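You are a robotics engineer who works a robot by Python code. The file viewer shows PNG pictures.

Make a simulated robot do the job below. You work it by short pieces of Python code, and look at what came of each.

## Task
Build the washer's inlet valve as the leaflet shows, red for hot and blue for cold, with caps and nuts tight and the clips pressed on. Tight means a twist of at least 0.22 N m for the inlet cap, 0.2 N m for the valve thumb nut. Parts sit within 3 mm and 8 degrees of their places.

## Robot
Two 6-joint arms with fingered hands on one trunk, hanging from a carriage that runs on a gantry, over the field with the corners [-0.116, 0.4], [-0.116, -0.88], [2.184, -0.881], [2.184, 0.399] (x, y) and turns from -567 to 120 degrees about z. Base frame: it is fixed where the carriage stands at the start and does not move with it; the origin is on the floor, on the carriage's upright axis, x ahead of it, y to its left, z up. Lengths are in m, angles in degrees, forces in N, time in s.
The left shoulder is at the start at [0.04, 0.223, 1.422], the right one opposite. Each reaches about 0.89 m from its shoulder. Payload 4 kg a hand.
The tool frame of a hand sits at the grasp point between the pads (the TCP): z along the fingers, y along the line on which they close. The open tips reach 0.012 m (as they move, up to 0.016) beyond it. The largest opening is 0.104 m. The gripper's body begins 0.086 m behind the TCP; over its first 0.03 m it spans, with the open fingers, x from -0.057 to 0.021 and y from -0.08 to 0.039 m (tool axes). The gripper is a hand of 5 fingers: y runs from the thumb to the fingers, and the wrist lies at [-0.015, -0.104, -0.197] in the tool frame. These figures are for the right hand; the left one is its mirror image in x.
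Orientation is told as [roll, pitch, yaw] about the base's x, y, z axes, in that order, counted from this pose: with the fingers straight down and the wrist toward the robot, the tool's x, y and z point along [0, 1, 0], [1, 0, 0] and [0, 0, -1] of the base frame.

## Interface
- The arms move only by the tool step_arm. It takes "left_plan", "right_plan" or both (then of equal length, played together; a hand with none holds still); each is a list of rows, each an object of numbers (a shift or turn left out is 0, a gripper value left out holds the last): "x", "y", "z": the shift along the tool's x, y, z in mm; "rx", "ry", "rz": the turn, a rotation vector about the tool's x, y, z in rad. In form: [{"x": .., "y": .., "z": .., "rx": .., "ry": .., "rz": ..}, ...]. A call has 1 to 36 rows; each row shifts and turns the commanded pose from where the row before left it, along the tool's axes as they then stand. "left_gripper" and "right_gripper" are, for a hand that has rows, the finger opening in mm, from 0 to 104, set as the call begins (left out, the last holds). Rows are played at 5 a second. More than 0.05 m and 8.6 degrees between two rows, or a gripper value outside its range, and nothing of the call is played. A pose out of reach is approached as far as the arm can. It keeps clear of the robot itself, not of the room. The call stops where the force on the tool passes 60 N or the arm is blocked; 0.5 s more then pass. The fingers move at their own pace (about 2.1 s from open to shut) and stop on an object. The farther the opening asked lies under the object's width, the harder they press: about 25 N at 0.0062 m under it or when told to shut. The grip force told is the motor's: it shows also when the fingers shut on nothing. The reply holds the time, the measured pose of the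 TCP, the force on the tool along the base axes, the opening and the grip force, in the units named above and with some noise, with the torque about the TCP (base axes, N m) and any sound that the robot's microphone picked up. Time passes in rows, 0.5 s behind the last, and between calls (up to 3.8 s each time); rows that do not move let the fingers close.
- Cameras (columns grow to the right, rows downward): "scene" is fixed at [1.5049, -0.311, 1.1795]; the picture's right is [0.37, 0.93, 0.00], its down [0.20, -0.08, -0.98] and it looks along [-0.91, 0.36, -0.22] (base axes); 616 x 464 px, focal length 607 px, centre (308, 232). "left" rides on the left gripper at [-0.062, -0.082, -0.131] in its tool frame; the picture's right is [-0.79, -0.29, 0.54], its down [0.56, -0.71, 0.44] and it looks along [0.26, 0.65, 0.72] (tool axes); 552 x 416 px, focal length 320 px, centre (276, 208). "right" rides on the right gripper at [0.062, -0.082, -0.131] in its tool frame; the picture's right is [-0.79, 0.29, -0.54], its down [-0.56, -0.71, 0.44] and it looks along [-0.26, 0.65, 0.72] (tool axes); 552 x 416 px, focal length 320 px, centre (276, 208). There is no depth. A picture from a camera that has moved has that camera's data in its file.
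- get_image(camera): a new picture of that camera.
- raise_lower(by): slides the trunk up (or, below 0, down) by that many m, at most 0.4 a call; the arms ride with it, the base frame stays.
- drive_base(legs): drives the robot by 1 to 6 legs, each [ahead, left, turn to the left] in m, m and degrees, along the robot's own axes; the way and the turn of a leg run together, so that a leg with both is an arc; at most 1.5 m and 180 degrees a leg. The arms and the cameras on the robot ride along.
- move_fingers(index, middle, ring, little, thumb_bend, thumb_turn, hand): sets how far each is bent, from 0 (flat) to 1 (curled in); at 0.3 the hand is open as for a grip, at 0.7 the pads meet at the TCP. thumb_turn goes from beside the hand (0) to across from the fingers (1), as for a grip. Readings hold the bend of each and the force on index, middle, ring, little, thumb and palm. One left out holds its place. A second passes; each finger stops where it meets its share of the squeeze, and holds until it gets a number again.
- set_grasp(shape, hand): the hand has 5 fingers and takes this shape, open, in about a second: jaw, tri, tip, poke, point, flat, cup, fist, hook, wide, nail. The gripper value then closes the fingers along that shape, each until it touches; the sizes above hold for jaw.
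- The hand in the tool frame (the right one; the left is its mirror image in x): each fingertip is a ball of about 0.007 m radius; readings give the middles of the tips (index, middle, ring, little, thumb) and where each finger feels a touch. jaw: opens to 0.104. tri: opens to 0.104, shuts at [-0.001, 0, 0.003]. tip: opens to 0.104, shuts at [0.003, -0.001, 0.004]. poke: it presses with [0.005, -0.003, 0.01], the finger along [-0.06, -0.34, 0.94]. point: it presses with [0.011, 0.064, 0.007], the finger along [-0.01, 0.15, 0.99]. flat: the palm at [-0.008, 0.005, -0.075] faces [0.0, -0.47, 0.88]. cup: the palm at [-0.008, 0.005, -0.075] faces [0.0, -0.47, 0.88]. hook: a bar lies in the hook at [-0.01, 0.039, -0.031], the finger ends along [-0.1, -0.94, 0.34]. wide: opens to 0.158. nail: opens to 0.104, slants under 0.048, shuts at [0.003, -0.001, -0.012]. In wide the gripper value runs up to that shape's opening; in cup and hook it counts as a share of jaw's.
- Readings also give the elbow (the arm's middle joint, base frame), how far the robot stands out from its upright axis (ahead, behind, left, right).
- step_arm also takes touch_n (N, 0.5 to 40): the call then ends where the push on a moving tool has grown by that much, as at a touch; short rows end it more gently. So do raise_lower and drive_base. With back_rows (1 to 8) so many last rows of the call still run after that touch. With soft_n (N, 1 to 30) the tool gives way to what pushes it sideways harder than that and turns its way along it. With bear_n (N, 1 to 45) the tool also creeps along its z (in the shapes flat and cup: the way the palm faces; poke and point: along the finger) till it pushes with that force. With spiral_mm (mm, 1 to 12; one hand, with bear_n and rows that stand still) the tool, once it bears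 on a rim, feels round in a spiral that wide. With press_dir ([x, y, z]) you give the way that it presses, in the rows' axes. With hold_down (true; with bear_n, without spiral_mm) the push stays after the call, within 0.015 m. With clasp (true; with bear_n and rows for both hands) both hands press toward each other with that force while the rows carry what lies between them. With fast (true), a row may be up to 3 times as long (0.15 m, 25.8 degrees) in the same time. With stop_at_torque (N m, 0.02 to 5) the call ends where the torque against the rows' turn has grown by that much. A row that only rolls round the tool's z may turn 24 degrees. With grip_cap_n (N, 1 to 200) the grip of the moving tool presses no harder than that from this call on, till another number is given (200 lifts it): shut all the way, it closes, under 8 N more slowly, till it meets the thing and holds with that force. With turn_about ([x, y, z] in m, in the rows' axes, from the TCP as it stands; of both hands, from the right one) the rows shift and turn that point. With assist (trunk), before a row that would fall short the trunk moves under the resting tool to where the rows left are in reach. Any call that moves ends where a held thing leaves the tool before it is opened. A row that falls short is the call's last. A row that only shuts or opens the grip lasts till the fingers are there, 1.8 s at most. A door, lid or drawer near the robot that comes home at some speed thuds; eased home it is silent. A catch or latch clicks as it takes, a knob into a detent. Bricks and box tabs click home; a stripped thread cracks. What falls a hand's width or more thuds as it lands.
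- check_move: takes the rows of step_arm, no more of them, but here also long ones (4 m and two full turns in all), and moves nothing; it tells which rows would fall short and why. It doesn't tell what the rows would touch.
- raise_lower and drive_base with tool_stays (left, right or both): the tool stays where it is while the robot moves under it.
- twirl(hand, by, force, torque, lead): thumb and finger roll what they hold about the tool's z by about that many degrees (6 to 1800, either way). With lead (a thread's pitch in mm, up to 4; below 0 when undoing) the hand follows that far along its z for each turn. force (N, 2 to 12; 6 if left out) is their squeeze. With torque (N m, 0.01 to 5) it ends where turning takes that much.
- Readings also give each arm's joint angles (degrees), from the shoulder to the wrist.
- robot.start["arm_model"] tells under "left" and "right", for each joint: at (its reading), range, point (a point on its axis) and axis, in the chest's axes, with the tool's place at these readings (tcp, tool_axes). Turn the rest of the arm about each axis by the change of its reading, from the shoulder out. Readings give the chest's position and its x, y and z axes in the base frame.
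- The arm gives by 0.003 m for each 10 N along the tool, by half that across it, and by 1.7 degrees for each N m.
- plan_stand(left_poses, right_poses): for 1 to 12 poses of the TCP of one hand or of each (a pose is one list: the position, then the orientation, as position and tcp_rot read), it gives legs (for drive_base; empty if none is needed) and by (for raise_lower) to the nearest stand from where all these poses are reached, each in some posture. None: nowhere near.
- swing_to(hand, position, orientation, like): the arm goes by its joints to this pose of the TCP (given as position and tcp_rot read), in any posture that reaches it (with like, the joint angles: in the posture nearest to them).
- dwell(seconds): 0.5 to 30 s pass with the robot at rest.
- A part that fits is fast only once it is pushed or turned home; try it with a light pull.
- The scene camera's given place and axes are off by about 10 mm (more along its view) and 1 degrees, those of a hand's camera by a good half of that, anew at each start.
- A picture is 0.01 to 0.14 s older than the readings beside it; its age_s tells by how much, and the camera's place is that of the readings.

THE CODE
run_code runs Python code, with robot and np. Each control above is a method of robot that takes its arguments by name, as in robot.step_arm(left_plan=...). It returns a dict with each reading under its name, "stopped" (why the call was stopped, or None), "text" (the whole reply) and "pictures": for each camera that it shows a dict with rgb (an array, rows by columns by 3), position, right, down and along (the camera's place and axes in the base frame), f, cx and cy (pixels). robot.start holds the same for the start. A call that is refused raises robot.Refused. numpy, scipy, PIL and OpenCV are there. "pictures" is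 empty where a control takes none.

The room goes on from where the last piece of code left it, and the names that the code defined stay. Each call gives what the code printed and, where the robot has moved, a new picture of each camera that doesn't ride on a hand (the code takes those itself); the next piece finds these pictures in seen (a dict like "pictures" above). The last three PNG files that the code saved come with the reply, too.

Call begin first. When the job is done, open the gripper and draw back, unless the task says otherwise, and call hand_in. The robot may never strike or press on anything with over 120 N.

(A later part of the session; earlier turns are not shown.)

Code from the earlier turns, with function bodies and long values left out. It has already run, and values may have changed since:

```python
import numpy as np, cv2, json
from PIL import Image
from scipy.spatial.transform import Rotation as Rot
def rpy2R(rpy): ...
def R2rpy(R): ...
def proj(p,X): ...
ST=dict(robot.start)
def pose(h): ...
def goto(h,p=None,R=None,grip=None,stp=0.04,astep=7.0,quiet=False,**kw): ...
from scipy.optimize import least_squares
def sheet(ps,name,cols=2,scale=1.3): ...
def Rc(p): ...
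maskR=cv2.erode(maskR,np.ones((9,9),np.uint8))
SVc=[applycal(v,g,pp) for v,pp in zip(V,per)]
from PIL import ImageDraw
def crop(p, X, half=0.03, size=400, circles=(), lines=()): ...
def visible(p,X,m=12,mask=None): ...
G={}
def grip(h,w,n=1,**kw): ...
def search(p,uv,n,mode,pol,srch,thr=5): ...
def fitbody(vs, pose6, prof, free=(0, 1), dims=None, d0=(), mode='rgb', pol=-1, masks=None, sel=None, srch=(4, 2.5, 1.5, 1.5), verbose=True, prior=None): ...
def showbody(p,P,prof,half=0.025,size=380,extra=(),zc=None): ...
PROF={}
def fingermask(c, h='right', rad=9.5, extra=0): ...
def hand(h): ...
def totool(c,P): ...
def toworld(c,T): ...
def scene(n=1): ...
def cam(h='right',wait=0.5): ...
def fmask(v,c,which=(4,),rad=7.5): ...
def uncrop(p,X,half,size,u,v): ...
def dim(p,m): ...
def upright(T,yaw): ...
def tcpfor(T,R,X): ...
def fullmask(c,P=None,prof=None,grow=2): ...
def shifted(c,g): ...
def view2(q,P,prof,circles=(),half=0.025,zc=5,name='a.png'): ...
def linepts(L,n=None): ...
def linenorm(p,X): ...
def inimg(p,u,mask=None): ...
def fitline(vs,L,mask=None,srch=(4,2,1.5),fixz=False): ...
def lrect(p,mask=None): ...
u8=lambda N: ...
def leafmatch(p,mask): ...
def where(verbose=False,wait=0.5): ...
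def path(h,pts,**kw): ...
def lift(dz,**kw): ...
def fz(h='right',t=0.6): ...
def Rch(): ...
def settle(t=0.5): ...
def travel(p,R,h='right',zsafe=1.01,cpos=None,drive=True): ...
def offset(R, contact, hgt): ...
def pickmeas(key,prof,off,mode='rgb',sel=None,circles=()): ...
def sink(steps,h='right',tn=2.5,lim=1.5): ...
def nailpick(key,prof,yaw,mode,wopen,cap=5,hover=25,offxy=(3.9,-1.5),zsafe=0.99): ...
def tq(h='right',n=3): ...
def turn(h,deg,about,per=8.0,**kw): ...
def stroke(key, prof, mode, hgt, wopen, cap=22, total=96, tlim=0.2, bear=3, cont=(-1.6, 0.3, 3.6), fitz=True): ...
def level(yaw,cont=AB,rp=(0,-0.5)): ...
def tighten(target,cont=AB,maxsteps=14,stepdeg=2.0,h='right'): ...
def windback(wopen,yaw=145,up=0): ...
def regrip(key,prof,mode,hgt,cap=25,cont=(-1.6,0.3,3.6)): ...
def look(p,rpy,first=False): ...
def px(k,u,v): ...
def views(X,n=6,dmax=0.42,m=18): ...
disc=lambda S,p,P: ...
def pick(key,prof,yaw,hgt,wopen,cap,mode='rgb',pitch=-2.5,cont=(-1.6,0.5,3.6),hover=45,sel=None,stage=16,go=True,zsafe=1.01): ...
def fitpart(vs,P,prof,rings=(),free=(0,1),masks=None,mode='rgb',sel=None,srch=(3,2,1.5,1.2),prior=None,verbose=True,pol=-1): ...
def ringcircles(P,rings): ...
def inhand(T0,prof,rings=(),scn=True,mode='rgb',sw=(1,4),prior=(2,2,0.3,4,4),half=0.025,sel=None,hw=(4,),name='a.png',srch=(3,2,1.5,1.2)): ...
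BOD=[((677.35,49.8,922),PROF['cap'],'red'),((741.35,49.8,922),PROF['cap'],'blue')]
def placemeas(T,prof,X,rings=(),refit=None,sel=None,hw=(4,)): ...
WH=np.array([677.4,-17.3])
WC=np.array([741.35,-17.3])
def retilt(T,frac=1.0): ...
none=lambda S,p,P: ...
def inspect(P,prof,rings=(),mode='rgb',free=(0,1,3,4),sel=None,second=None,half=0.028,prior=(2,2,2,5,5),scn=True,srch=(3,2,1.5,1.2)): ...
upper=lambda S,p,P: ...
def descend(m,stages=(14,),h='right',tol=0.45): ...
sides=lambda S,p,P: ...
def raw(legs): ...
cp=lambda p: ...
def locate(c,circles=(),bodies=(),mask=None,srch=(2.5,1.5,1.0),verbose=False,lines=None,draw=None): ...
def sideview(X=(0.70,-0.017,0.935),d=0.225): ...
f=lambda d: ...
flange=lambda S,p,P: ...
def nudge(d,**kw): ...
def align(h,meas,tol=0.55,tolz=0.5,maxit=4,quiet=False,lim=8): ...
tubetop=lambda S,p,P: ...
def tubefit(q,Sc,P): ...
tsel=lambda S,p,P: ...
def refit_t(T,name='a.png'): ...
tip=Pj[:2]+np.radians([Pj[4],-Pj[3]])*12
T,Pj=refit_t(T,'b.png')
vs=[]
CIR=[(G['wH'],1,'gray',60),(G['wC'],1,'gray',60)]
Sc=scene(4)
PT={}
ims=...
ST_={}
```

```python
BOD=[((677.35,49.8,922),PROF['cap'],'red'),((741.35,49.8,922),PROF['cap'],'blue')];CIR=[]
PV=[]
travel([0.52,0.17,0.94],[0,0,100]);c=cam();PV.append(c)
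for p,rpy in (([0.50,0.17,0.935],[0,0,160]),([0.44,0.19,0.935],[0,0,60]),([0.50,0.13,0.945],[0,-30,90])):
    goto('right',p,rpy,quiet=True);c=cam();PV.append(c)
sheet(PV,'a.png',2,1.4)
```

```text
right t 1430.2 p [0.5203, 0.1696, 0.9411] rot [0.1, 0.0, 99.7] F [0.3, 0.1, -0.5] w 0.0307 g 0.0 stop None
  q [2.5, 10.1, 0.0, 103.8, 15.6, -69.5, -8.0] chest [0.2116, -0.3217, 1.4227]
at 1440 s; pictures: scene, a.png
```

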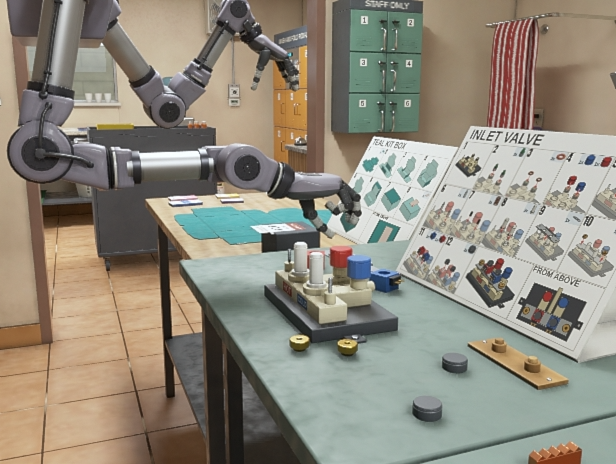

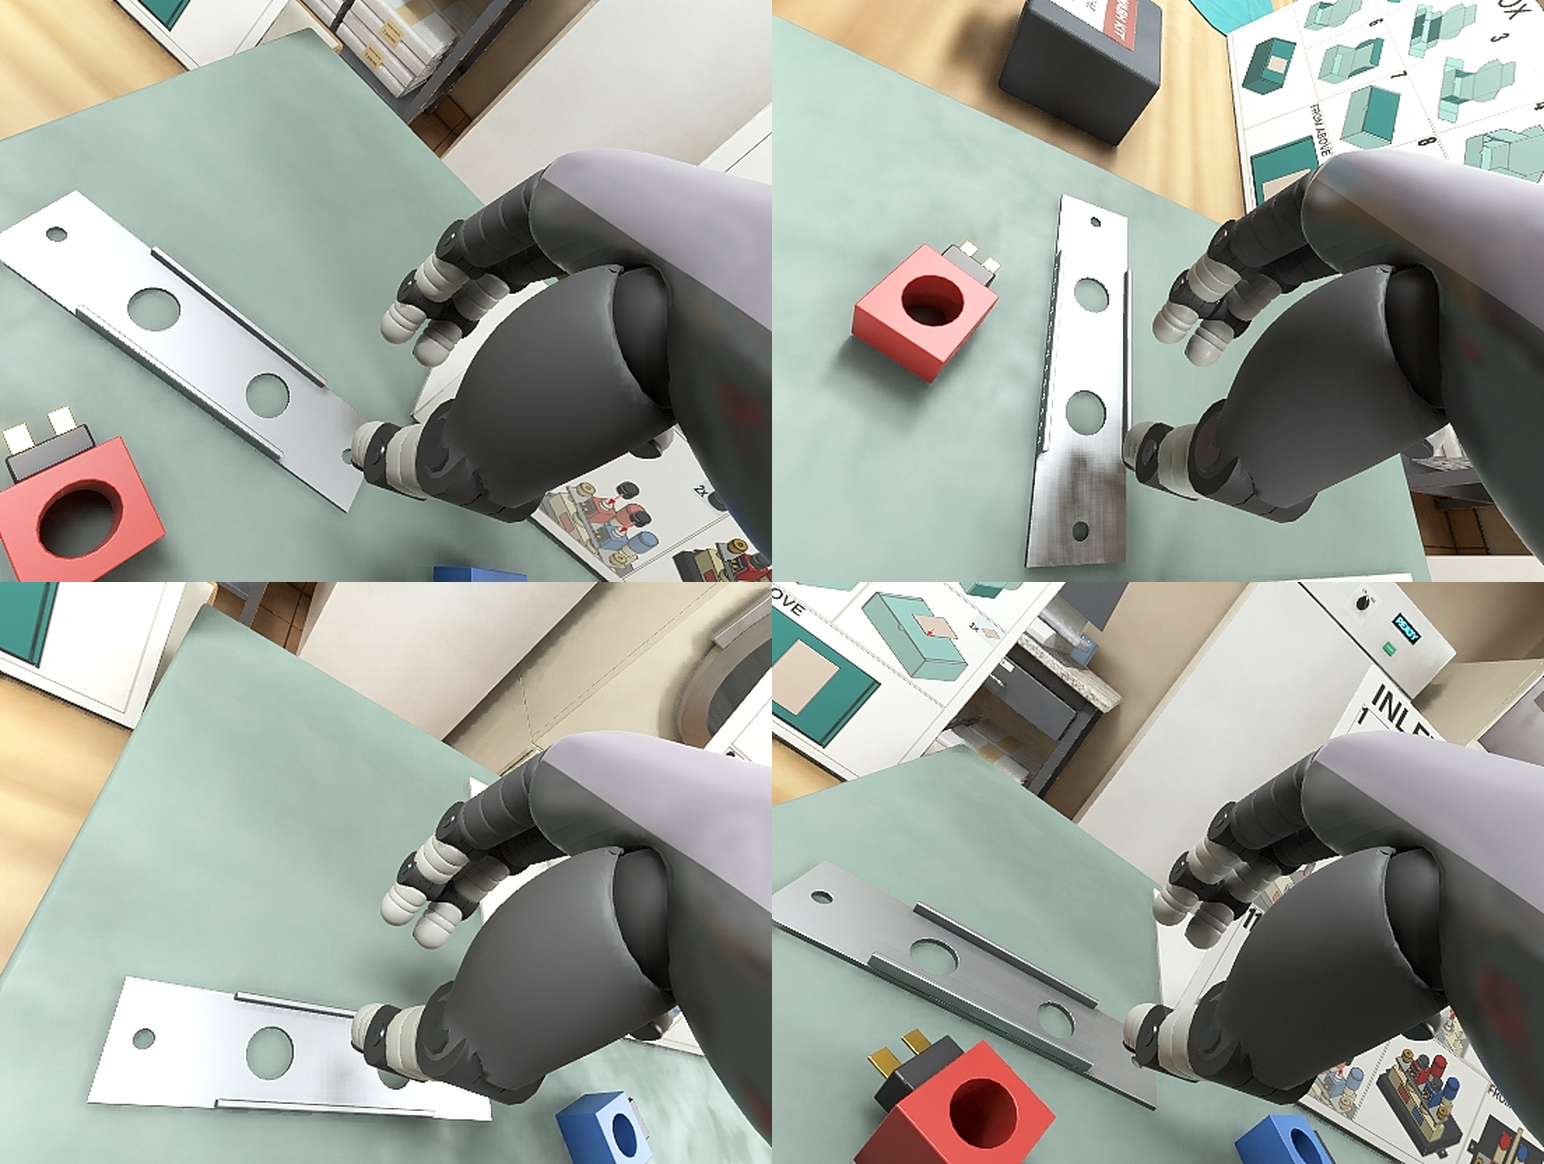

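```python
def RP(P): return Rot.from_rotvec(np.radians([P[3],P[4],0])).as_matrix()@Rot.from_euler('z',P[5],degrees=True).as_matrix()
def w_of(P,L): return (np.asarray(L)@RP(P).T+np.array(P[:3]))/1000
def plate_model(cl,d):
    # cl: camera in local frame (mm); returns pts, tangents
    hl,hw,th,rb,rs,lh=d;pts=[];tg=[]
    def seg(a,b,n=None):
        a=np.array(a,float);b=np.array(b,float);s=np.linspace(0,1,n)[:,None];pts.append(a+(b-a)*s);tg.append(np.tile((b-a)/np.linalg.norm(b-a),(n,1)))
    for sx in(-1,1):
        z=0 if sx*cl[0]>94 else th;seg((sx*hl,-hw+2,z),(sx*hl,hw-2,z),14)
        for sy in(-1,1):
            z=0 if sy*cl[1]>22 else th;seg((sx*58,sy*hw,z),(sx*(hl-2),sy*hw,z),12)
        for x,r,n in((32,rb,14),(82,rs,7)):
            a0=np.arctan2(cl[1],cl[0]-sx*x)
            for da,z in((0,th),(np.pi,0)):
                t=a0+da+np.linspace(-1.2,1.2,n);pts.append(np.c_[sx*x+r*np.cos(t),r*np.sin(t),np.full(n,z)]);tg.append(np.c_[-np.sin(t),np.cos(t),0*t])
    for sy in(-1,1):
        z=0 if sy*cl[1]>22 else lh;seg((-48,sy*hw,z),(48,sy*hw,z),20)
    return np.concatenate(pts),np.concatenate(tg)
def fitmodel(vs,P,model,d,free=(0,1,5),dfree=(),masks=None,srch=(4,2.5,1.5,1.2),prior=None,mode='rgb',verbose=True):
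    P=np.array(P,float);Pi=P.copy();d=np.array(d,float);free=list(free);dfree=list(dfree)
    for sr in srch:
        D=[]
        for i,p in enumerate(vs):
            cl=RP(P).T@(p['position']*1000-P[:3]);L,tg=model(cl,d);u=proj(p,w_of(P,L));t=proj(p,w_of(P,L+0.1*tg))-u
            n=np.c_[t[:,1],-t[:,0]];n/=np.linalg.norm(n,axis=1)[:,None]+1e-12
            ok=inimg(p,u,None if masks is None else masks[i])
            if ok.sum()<3: continue
            m,o2=search(p,u[ok],n[ok],mode,0,sr,6);idx=np.where(ok)[0][o2];D.append((p,cl,idx,m[o2],n[idx]))
        def res(x):
            Q=P.copy();Q[free]=x[:len(free)];dd=d.copy();dd[dfree]=x[len(free):]
            e=np.concatenate([((proj(p,w_of(Q,model(cl,dd)[0][idx]))-m)*n).sum(1) for p,cl,idx,m,n in D]);e=np.sign(e)*0.4*np.sqrt(np.log1p((e/0.4)**2))
            return np.r_[e,((Q-Pi)/np.array(prior))[free]*0.6] if prior is not None else e
        s=least_squares(res,np.r_[P[free],d[dfree]]);P[free]=s.x[:len(free)];d[dfree]=s.x[len(free):]
    if verbose: print('pose',np.round(P,2),('dims '+str(np.round(d,2))) if dfree else '','n',len(s.fun),'med',round(float(np.median(np.abs(s.fun))),2))
    return (P,d) if dfree else P
def showmodel(p,P,model,d,X=None,half=0.06,size=600,circles=()):
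    X=np.array(P[:3])/1000 if X is None else np.array(X)
    im=Image.fromarray(crop(p,X,half,size,circles));dr=ImageDraw.Draw(im)
    a=X-p['position'];dd=np.linalg.norm(a);a/=dd;r=np.cross(a,[0,0,1.]);r/=np.linalg.norm(r)
    vc=dict(position=p['position'],right=r,down=np.cross(a,r),along=a,f=size/(2*half)*dd,cx=size/2,cy=size/2)
    L,_=model(RP(P).T@(p['position']*1000-P[:3]),d)
    for u,v in proj(vc,w_of(P,L)): dr.ellipse([u-1,v-1,u+1,v+1],fill=(255,0,0))
    return np.array(im)
for v in PV: v['mask']=fullmask(v)
Pp=np.array([462.3,166.2,860,0,0,3.6]);DP=np.array([94,22,2,10.7,3.7,7.0])
for v in PV: fitmodel([v],Pp,plate_model,DP,free=(0,1,5),dfree=(0,1,3,4,5),masks=[v['mask']])
Pp,DP=fitmodel(PV,Pp,plate_model,DP,free=(0,1,5),dfree=(0,1,2,3,4,5),masks=[v['mask'] for v in PV])
sheet([showmodel(PV[0],Pp,plate_model,DP,(0.43,0.165,0.86),0.07,700),showmodel(PV[3],Pp,plate_model,DP,(0.43,0.165,0.86),0.07,700)],'a.png',2,1)
```

```text
pose [462.81 167.59 860.     0.     0.     3.21] dims [94.64 21.8   2.   11.19  3.71  2.69] n 168 med 0.16
pose [461.08 167.9  860.     0.     0.     3.34] dims [94.57 21.64  2.   11.14  4.2   2.86] n 191 med 0.18
pose [463.27 167.61 860.     0.     0.     3.34] dims [94.34 21.79  2.   11.07  3.98 -1.39] n 130 med 0.18
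pose [463.42 166.96 860.     0.     0.     3.22] dims [94.52 22.43  2.   10.43  3.46  5.54] n 153 med 0.07
pose [462.93 166.79 860.     0.     0.     3.29] dims [92.64 20.49  6.08 11.7   4.63  6.99] n 548 med 0.29
at 1440 s; pictures: a.png
```

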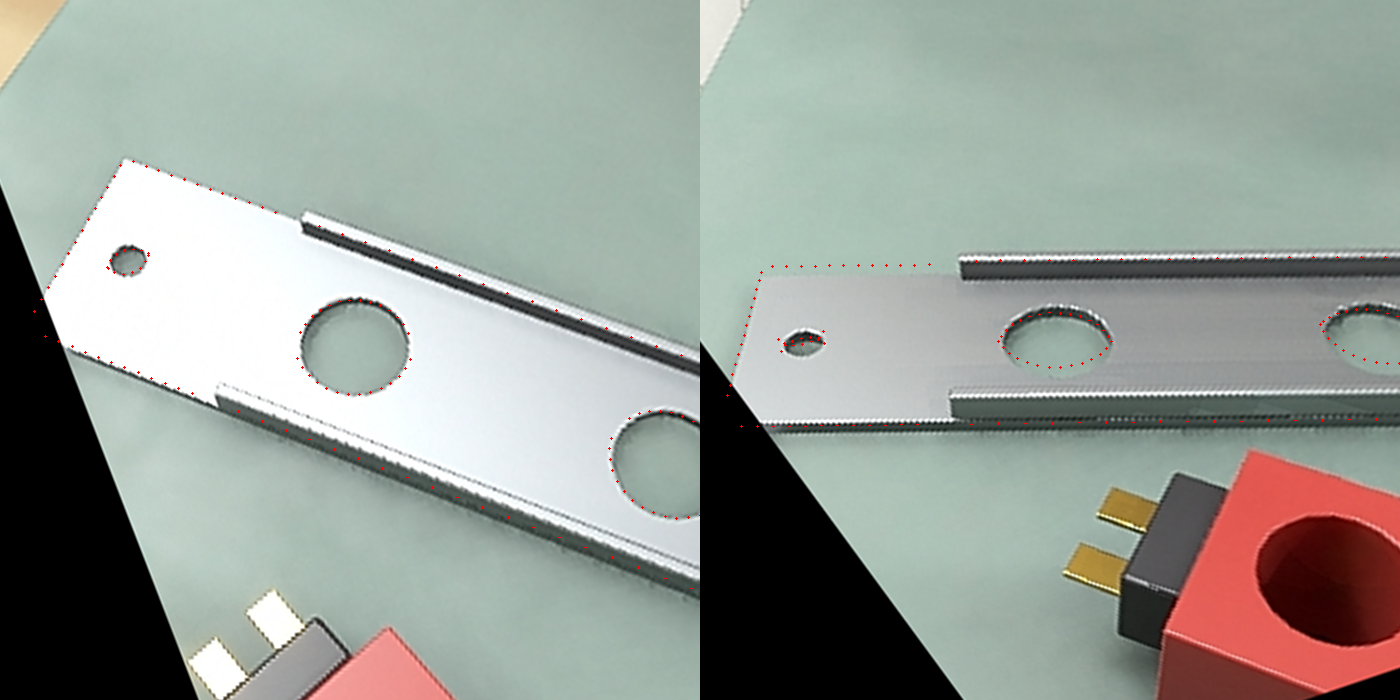

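```python
import importlib
_I=importlib.import_module('inspect')
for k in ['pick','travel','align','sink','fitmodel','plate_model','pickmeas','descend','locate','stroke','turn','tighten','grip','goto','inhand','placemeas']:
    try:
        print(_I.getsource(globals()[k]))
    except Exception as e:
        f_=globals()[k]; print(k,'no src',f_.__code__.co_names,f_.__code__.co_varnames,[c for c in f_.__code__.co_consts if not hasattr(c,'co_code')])
c=cam()
from PIL import Image
Image.fromarray(c['rgb']).resize((1104,832)).save('a.png')
print(c.keys())
```

```text
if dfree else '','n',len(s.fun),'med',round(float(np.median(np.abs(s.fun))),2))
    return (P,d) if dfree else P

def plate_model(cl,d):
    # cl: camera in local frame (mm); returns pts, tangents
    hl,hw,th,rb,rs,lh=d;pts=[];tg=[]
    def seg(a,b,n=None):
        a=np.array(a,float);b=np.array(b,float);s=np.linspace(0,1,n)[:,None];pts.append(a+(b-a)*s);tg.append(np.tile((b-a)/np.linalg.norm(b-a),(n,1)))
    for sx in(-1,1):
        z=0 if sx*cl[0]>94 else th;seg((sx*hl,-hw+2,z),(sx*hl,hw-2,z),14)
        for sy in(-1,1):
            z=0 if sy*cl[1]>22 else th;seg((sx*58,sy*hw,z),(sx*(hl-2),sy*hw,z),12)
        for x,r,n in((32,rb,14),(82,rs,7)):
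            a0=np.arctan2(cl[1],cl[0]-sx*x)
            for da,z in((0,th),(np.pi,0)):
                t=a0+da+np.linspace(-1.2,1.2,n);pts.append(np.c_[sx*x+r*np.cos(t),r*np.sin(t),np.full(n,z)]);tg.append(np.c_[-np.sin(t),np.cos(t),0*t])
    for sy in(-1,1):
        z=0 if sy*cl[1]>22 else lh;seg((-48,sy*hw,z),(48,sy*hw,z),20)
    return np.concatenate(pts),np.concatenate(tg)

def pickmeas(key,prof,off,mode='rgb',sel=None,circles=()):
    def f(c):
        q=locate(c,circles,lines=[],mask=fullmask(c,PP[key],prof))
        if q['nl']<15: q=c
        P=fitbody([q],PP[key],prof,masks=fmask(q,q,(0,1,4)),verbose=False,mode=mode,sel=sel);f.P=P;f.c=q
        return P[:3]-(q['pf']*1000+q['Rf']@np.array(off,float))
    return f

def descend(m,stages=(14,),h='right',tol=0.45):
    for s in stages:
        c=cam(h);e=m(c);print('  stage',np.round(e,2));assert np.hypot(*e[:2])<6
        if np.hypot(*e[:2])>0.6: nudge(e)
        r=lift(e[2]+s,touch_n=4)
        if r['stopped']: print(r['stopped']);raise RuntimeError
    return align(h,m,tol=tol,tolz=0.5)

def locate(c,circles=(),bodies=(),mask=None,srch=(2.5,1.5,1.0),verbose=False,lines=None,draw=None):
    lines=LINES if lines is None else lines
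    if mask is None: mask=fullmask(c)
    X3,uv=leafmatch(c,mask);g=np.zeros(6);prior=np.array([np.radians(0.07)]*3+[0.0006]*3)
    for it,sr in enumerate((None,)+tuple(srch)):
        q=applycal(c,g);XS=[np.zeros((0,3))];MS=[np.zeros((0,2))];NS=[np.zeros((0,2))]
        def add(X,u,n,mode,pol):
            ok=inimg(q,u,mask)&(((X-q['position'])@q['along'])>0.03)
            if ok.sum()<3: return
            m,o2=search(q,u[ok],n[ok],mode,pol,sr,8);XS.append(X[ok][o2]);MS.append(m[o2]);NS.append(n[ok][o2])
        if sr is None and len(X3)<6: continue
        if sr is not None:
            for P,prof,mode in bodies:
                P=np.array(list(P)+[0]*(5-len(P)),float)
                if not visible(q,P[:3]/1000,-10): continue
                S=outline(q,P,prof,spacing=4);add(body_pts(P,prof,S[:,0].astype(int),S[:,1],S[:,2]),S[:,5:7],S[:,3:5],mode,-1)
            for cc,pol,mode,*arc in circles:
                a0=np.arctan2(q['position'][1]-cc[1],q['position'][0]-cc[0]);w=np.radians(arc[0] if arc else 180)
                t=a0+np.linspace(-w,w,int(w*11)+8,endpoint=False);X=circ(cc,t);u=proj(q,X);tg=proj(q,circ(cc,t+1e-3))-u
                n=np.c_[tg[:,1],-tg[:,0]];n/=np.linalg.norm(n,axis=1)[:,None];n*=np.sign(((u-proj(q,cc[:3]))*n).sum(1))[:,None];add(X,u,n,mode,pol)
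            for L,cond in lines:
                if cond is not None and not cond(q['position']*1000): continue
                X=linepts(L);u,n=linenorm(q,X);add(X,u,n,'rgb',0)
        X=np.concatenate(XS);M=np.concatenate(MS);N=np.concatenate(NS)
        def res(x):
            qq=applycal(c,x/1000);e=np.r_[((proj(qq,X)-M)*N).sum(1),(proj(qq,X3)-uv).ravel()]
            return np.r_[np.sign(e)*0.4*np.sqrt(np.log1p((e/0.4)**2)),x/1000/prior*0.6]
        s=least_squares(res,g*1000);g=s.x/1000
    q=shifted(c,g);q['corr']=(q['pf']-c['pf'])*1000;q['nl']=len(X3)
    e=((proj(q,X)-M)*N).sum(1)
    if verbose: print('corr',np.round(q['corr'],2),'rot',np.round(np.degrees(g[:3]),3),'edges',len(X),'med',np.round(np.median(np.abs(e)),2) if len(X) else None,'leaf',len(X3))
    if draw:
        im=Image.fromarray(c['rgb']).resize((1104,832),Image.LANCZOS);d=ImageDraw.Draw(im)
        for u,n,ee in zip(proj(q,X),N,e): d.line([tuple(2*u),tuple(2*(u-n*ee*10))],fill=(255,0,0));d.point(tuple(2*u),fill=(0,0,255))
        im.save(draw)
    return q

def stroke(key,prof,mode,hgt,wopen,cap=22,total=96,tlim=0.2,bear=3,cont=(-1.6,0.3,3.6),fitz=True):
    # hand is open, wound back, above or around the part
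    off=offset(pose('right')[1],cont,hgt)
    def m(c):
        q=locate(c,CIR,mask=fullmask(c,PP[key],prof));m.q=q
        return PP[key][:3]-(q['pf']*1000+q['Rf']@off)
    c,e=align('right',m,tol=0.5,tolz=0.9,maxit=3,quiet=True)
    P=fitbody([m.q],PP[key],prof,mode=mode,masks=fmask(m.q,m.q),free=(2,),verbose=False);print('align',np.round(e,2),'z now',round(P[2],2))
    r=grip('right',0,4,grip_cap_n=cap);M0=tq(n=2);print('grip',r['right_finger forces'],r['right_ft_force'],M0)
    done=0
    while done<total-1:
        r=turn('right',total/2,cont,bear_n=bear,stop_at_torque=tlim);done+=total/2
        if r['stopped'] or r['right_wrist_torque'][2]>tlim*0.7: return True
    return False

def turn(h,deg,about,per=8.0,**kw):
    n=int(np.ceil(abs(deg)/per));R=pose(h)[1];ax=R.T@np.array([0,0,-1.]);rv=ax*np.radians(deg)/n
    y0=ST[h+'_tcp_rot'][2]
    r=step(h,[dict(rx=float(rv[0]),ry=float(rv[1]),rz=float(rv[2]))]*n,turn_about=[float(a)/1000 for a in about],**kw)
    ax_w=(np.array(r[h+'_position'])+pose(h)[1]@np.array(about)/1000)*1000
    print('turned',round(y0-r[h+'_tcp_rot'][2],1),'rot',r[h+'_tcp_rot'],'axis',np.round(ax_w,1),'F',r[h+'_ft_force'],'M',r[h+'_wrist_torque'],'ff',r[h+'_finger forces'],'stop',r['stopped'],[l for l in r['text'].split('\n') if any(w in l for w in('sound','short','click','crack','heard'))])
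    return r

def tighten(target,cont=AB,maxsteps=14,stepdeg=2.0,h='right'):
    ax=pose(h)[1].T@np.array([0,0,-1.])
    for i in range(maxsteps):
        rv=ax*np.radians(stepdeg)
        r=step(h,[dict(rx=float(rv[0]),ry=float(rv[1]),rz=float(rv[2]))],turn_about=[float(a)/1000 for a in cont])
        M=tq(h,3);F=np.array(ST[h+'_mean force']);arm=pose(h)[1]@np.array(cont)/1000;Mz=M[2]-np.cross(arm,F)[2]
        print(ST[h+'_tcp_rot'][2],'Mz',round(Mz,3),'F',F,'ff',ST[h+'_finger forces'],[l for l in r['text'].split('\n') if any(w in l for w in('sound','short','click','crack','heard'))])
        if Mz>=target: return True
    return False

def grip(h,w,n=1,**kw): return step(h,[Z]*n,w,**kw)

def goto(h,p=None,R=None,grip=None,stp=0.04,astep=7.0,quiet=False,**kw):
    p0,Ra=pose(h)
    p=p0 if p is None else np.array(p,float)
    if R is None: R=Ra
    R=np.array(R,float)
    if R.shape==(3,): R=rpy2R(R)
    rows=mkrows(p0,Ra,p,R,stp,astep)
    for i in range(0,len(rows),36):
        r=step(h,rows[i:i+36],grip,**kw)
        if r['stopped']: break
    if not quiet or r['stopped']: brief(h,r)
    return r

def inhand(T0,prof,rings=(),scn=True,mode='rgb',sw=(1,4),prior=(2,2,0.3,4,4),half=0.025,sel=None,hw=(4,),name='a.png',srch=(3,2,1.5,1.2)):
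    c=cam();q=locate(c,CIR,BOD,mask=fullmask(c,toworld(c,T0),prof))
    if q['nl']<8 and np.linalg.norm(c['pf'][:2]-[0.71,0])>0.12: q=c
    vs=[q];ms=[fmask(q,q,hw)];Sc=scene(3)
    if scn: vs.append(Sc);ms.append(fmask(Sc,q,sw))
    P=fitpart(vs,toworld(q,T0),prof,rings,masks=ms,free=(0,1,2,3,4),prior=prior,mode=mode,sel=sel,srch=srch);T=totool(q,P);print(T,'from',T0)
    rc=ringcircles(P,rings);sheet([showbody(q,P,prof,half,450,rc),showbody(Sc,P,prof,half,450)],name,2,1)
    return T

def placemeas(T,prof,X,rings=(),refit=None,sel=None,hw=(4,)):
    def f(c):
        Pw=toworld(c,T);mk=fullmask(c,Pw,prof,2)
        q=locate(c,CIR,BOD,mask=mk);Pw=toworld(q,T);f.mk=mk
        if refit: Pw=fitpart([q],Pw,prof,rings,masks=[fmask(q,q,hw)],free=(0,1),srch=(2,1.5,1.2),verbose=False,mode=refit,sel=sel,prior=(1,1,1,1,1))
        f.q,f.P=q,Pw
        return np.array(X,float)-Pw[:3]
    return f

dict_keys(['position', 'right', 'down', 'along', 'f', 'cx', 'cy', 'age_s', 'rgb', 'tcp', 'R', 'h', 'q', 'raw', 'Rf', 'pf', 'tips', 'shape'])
at 1440 s; pictures: scene, a.png
```

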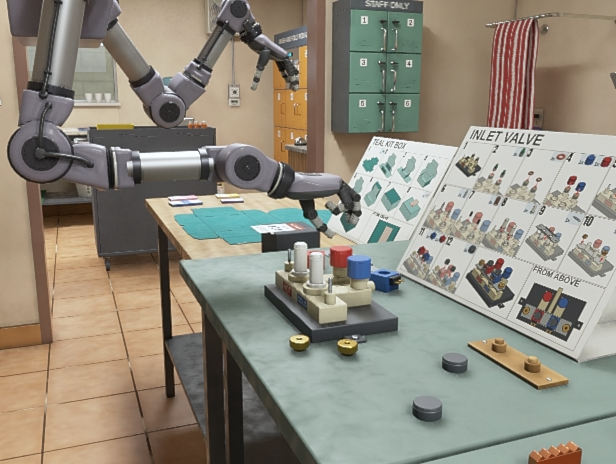

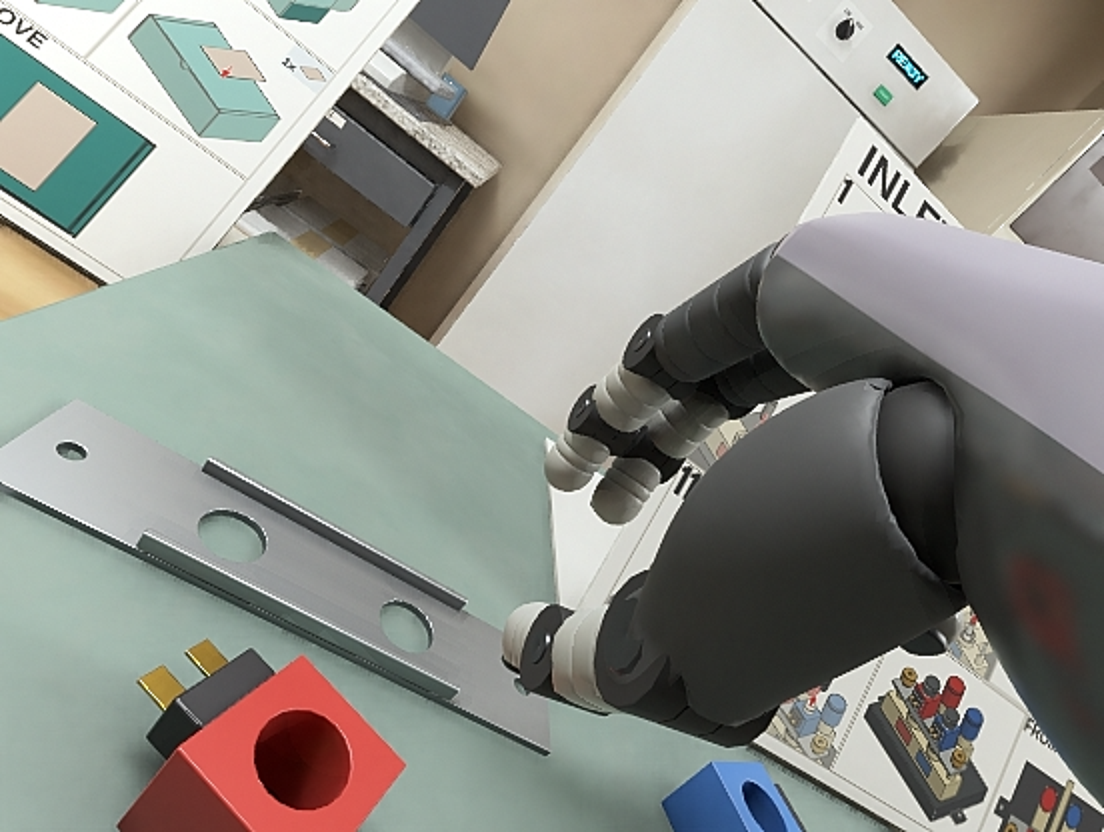

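```python
DP=np.array([94.3,22,2.2,10.8,3.7,7.5]);Pp=np.array([462.9,166.9,860,0,0,3.3])
c_pl1=c
mk=fullmask(c)
Pp1=fitmodel([c],Pp,plate_model,DP,masks=[mk],srch=(3,2,1.5))
sheet([showmodel(c,Pp1,plate_model,DP,half=0.09,size=700),crop(c,[0.425,0.160,0.863],0.035,700)],'a.png',2,1)
```

```text
pose [463.4  166.69 860.     0.     0.     3.22]  n 151 med 0.22
at 1440 s; pictures: a.png
```

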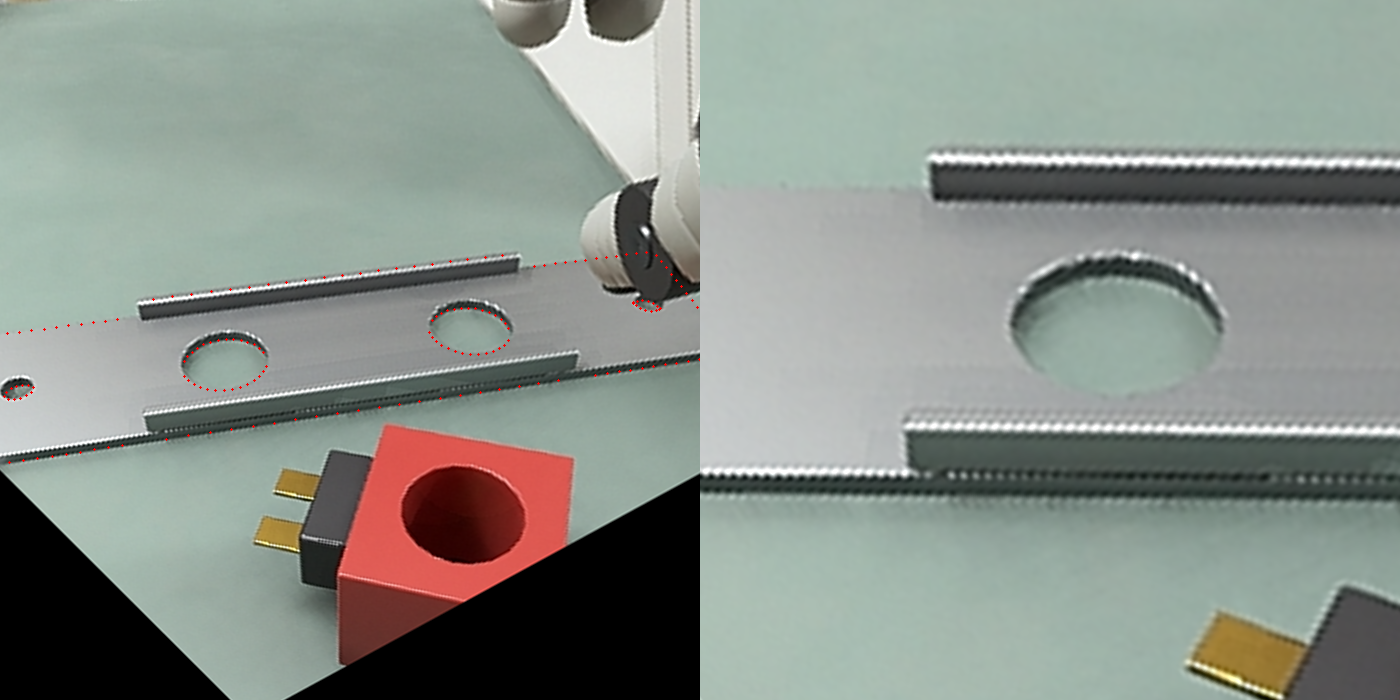

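```python
Pp=Pp1.copy()
grip('right',50,3);hand('right')
Rg=rpy2R([0,-1.5,90+Pp[5]]);offp=offset(Rg,(-1.5,0,3.6),8.4)
travel((Pp[:3]-Rg@offp+[0,0,50])/1000,Rg,zsafe=1.0,cpos=(0.48,-0.33))
def platemask(c,P,d=None,grow=3):
    d=DP if d is None else d
    m=fullmask(c);L=np.array([[sx*d[0],sy*d[1],z] for sx in(-1,1) for sy in(-1,1) for z in(0,d[5])])
    k=np.zeros_like(m);cv2.fillPoly(k,[cv2.convexHull(proj(c,w_of(P,L)).astype(np.int32))],255)
    m[cv2.dilate(k,np.ones((2*grow+1,2*grow+1),np.uint8))>0]=0
    return m
def mplate(c):
    P=fitmodel([c],Pp,plate_model,DP,masks=[fullmask(c)],srch=(3,2,1.5),verbose=True);mplate.P=P;mplate.c=c
    return P[:3]-(c['pf']*1000+c['Rf']@offp)
c=cam();print(mplate(c),R2rpy(c['Rf']))
sheet([c['rgb'],showmodel(c,mplate.P,plate_model,DP,half=0.1,size=552)],'a.png',2,1.3)
```

```text
right w 0.0473 g 0.1 ff [0.1, 0.0, 0.0, 0.1, 0.1, 0.1] tips [[7.9, 32.2, 3.5], [-10.2, 32.1, 4.3], [-0.2, -31.6, 3.0]] F [-0.2, -1.2, -0.9] stop None []
right t 1449.0 p [0.4614, 0.1656, 0.9214] rot [0.0, -1.6, 93.3] F [-0.6, -0.1, -0.3] w 0.0475 g 0.0 stop None
  q [-1.7, 12.4, 0.0, 103.2, 13.3, -62.7, -1.1] chest [0.1298, -0.3132, 1.4242]
pose [462.8  167.2  860.     0.     0.     3.19]  n 130 med 0.24
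[ -0.1264   0.9583 -49.5008] [ 0.0246 -1.5605 93.2447]
at 1449 s; pictures: scene, a.png
```

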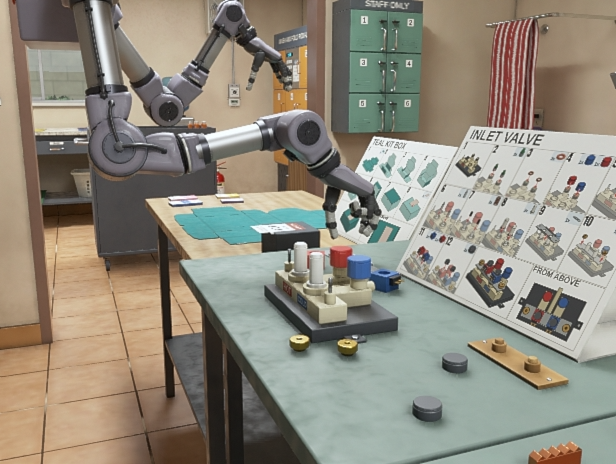

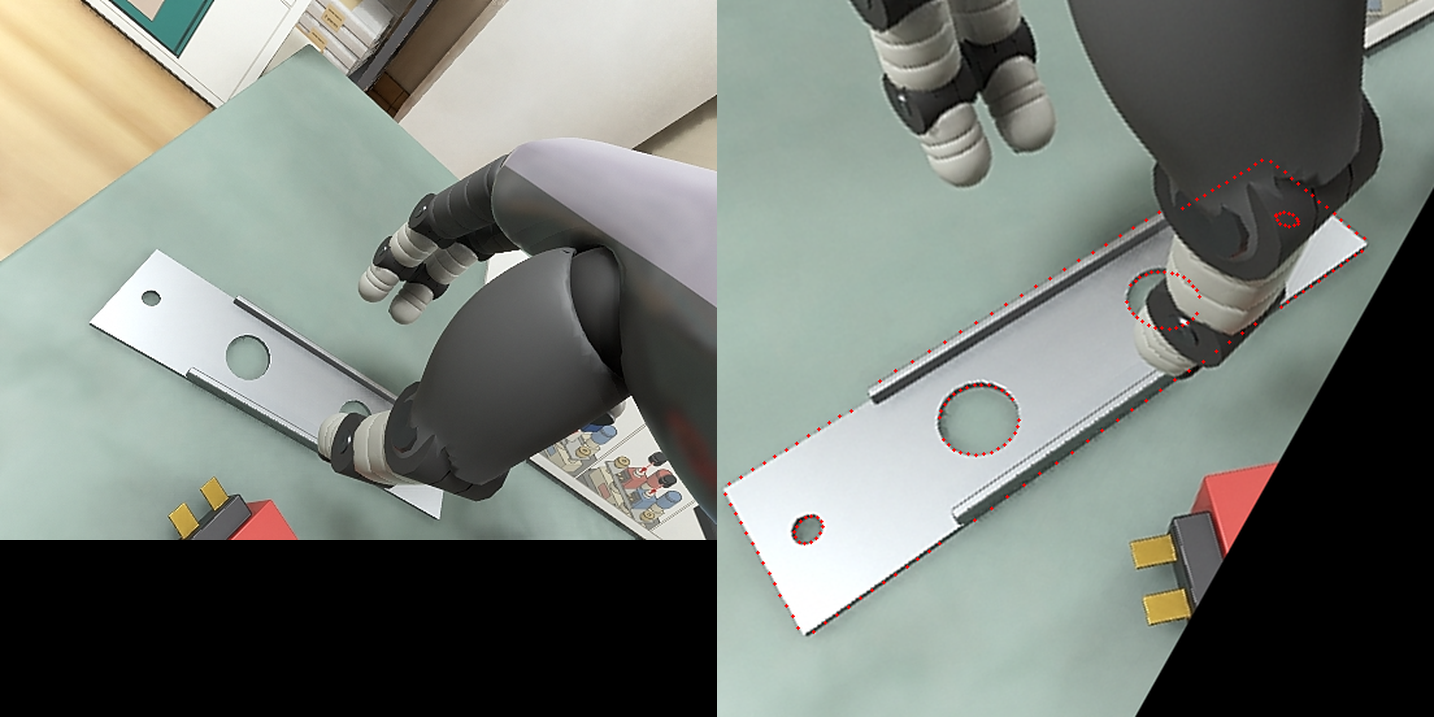

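```python
nudge([0,1,0]);r=lift(-37,touch_n=3);hand('right')
c=cam();e=mplate(c);print(e)
S=scene(2)
sheet([c['rgb'],showmodel(c,mplate.P,plate_model,DP,half=0.06,size=552),crop(S,[0.463,0.15,0.89],0.07,552)],'a.png',3,1)
```

```text
right w 0.0475 g 0.1 ff [0.1, 0.0, 0.0, 0.1, 0.0, 0.0] tips [[7.9, 32.2, 3.5], [-10.2, 32.1, 4.3], [-0.5, -32.6, 2.9]] F [-0.3, 0.7, 0.8] stop None []
pose [462.87 166.91 860.     0.     0.     3.32]  n 114 med 0.18
[  0.0964   0.4028 -12.811 ]
at 1454 s; pictures: scene, a.png
```

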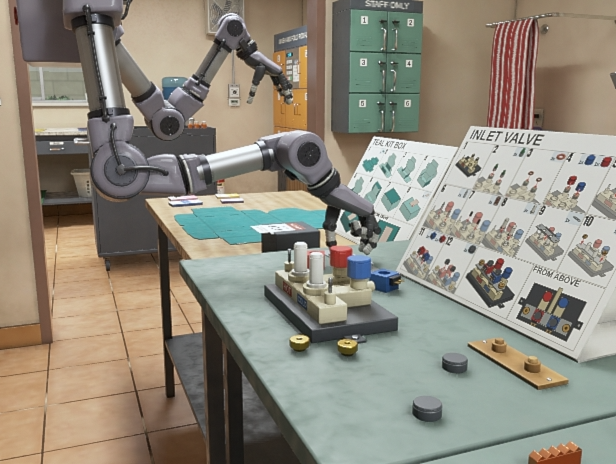

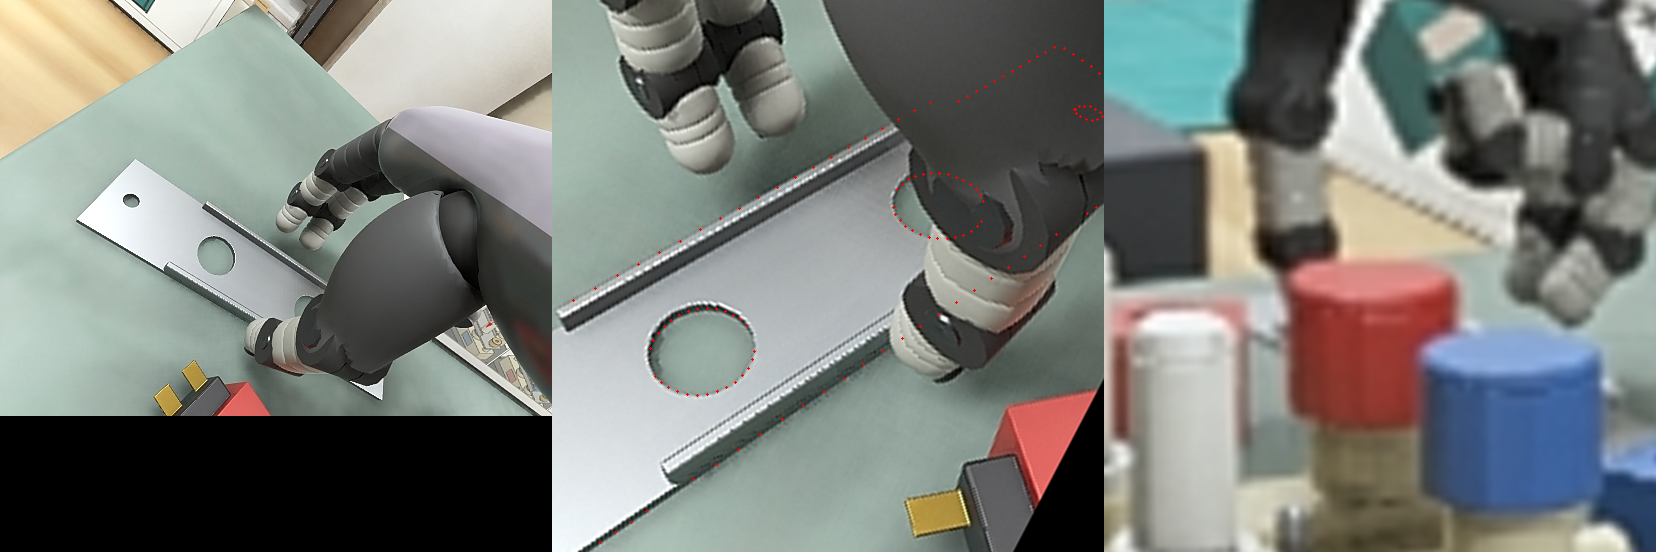

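```python
print(fz('right'))
ok=sink([-8,-3,-1,-1,-0.7,-0.7],tn=2.5,lim=1.2);hand('right');print(ST.get('right_touch'))
c=cam();e=mplate(c);print(e)
sheet([c['rgb'],showmodel(c,mplate.P,plate_model,DP,half=0.05,size=552)],'a.png',2,1.3)
```

```text
[-0.04 -0.03  0.09]
-8 None [0.4614, 0.1655, 0.8774] [-0.14 -0.04 -0.24] [0.1, 0.1, 0.0, 0.0, 0.1, 0.1]
-3 None [0.4616, 0.1663, 0.8748] [ 0.16 -0.05 -0.24] [0.0, 0.1, 0.1, 0.1, 0.0, 0.0]
-1 None [0.4609, 0.1663, 0.8733] [ 0.03 -0.14  0.13] [0.1, 0.1, 0.0, 0.0, 0.1, 0.0]
-1 None [0.4608, 0.1666, 0.873] [-0.62  0.44  1.76] [0.1, 0.1, 0.0, 0.0, 2.1, 0.0]
right w 0.0496 g 0.1 ff [0.1, 0.1, 0.0, 0.0, 2.1, 0.0] tips [[7.9, 32.2, 3.5], [-10.2, 32.1, 4.3], [-0.5, -32.6, 2.9]] F [-0.1, -0.2, 1.1] stop None ['right_touch: [-, -, -, -, [0.0044, -0.0377, 0.0117]]']
[None, None, None, None, [0.0044, -0.0377, 0.0117]]
pose [462.77 166.5  860.     0.     0.     3.46]  n 105 med 0.23
[0.6792 0.0314 0.2569]
at 1461 s; pictures: scene, a.png
```

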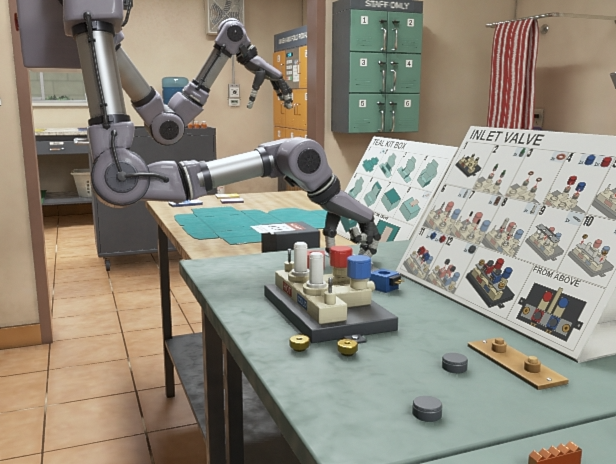

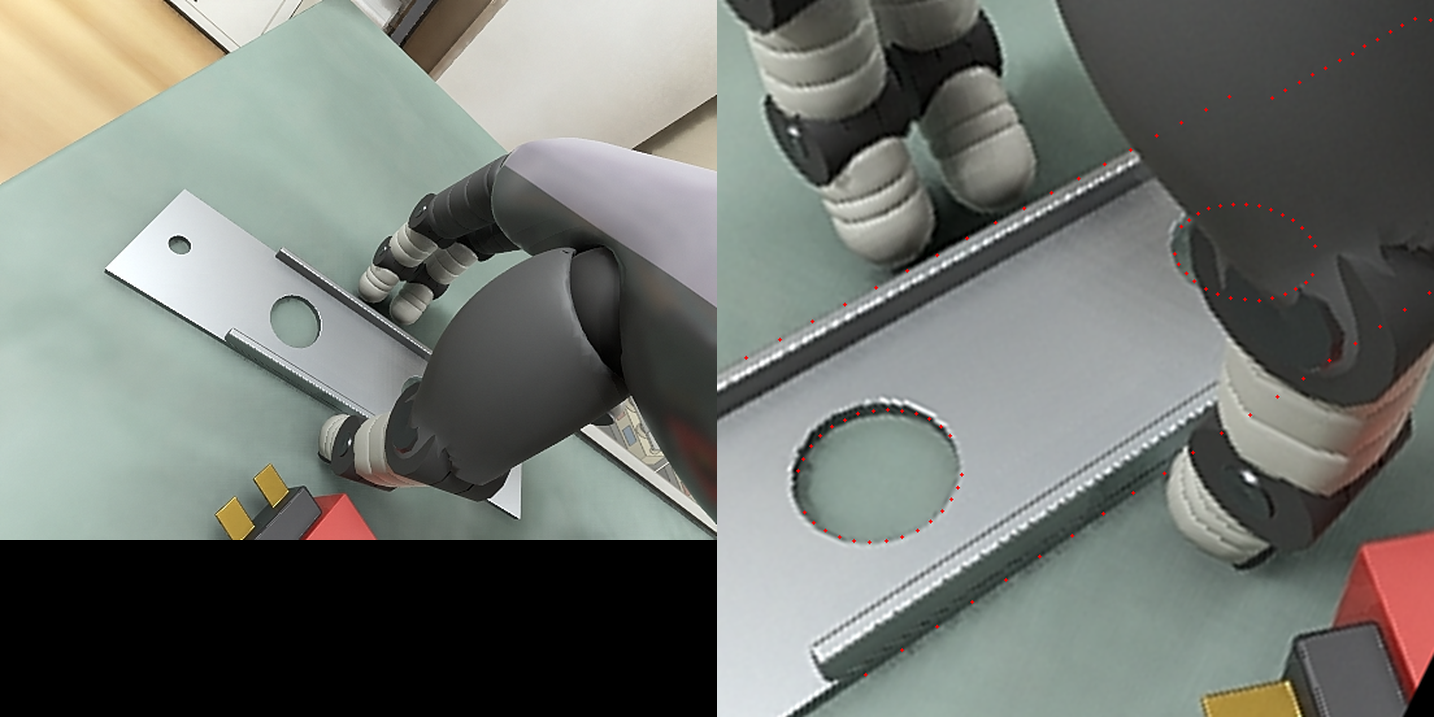

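```python
lift(3);settle()
Rg=rpy2R([0,0.3,93.4]);offp=offset(Rg,(-1.5,0,3.6),8.0)
p,R=pose('right');goto('right',p,Rg);settle()
c=cam();e=mplate(c);print(e,R2rpy(c['Rf']))
nudge(np.where(np.abs(e[:2])<0.55,0,e[:2]))
ok=sink([e[2]+1.2,-0.7,-0.7,-0.7,-0.7],tn=2.5,lim=0.9);hand('right')
c=cam();e=mplate(c);print(e,R2rpy(c['Rf']))
sheet([c['rgb'],showmodel(c,mplate.P,plate_model,DP,half=0.05,size=552)],'a.png',2,1.3)
```

```text
right t 1462.7 p [0.4611, 0.1664, 0.8757] rot [0.2, 0.1, 93.3] F [0.0, 0.2, -0.3] w 0.05 g 0.1 stop None
pose [463.38 167.54 860.     0.     0.     3.58]  n 106 med 0.19
[ 0.9746  1.016  -4.0764] [ 0.1517  0.0095 93.3354]
-2.8763813882990688 None [0.4618, 0.1662, 0.8733] [-0.22  0.47 -0.18] [0.0, 0.1, 0.1, 0.1, 0.0, 0.1]
-0.7 None [0.4619, 0.1663, 0.8715] [-0.1  -0.03  0.27] [0.0, 0.0, 0.0, 0.0, 0.1, 0.0]
-0.7 None [0.4619, 0.1666, 0.8714] [-0.1  -0.34  2.1 ] [0.3, 1.2, 0.0, 0.1, 0.7, 0.1]
right w 0.05 g 0.1 ff [0.3, 1.2, 0.0, 0.1, 0.7, 0.1] tips [[7.9, 32.2, 3.5], [-10.2, 32.1, 4.3], [-0.5, -32.6, 2.9]] F [-0.2, 0.1, 2.1] stop None ['right_touch: [-, [-0.0109, 0.0308, 0.0118], -, -, [0.0033, -0.0375, 0.0119]]']
pose [463.14 166.36 860.     0.     0.     3.38]  n 113 med 0.17
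[-0.075  -0.4587  0.0749] [ 0.2391  0.0843 93.3161]
at 1469 s; pictures: scene, a.png
```

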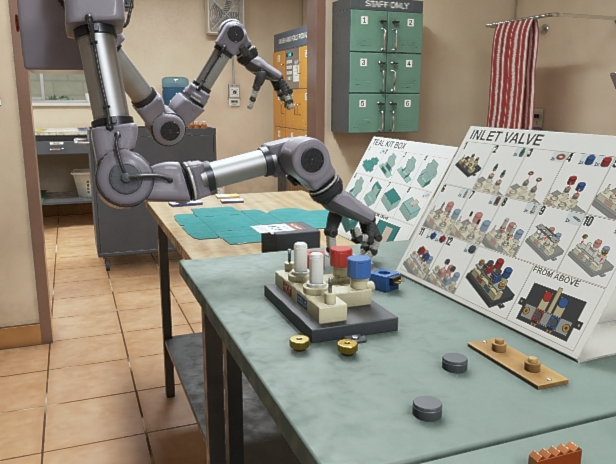

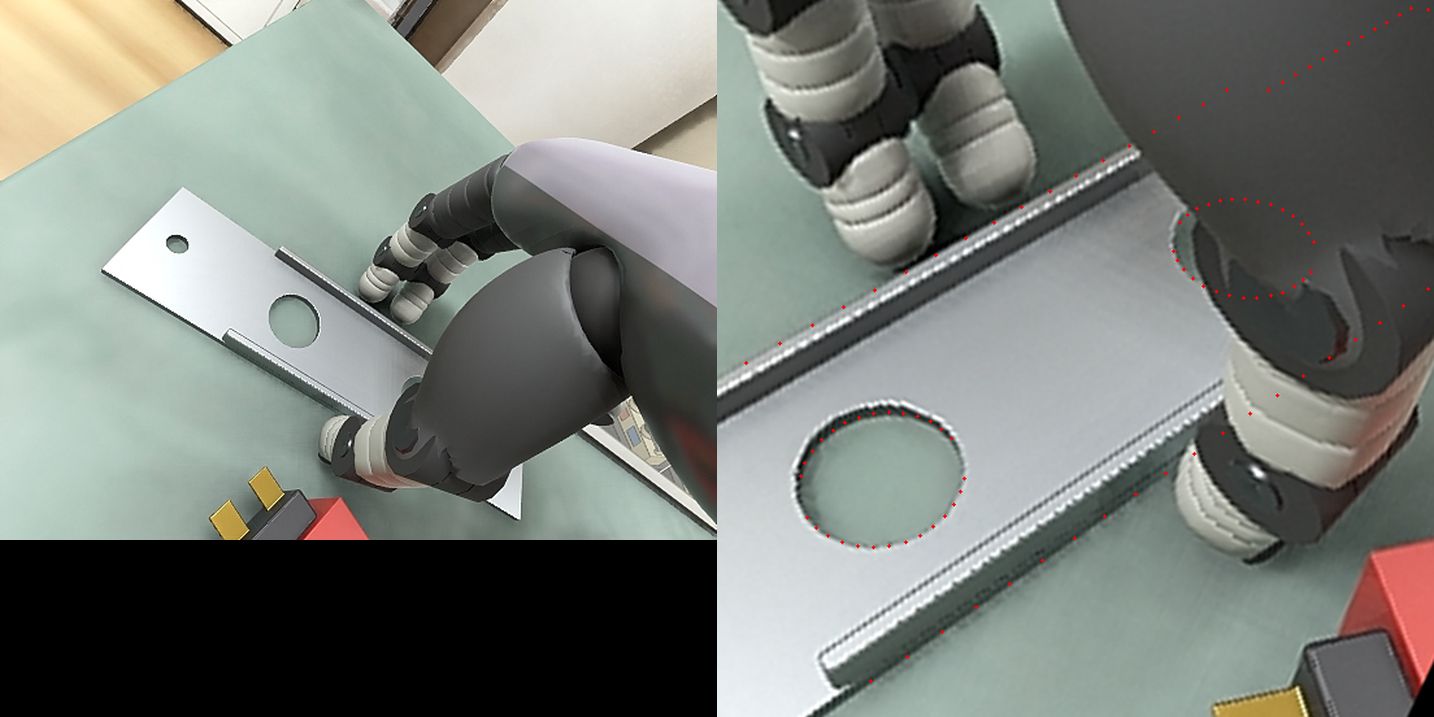

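```python
r=grip('right',0,4,grip_cap_n=10);hand('right')
c=cam();e=mplate(c);print(e,R2rpy(c['Rf']));hand('right')
sheet([c['rgb'],showmodel(c,mplate.P,plate_model,DP,half=0.05,size=552)],'a.png',2,1.3)
```

```text
right w 0.0392 g 9.8 ff [7.2, 3.8, 0.0, 0.1, 9.8, 0.0] tips [[7.7, 26.7, 4.3], [-10.3, 25.3, 3.1], [-0.2, -28.0, 2.9]] F [0.5, 0.0, 2.7] stop None ['right_touch: [[0.0092, 0.0231, 0.0063], [-0.0098, 0.0211, 0.0034], -, -, [-0.0004, -0.0227, 0.0039]]']
pose [463.15 166.97 860.     0.     0.     3.21]  n 101 med 0.4
[-0.1424  0.2466  0.1718] [ 0.3108  0.0643 93.3199]
right w 0.0392 g 9.7 ff [7.1, 4.0, 0.1, 0.1, 10.0, 0.1] tips [[7.7, 26.7, 4.3], [-10.3, 25.3, 3.1], [-0.2, -28.0, 2.9]] F [0.3, 0.2, 2.4] stop None ['right_touch: [[0.0095, 0.0232, 0.0059], [-0.0099, 0.0213, 0.0038], -, -, [0.0, -0.024, 0.0044]]']
at 1471 s; pictures: scene, a.png
```

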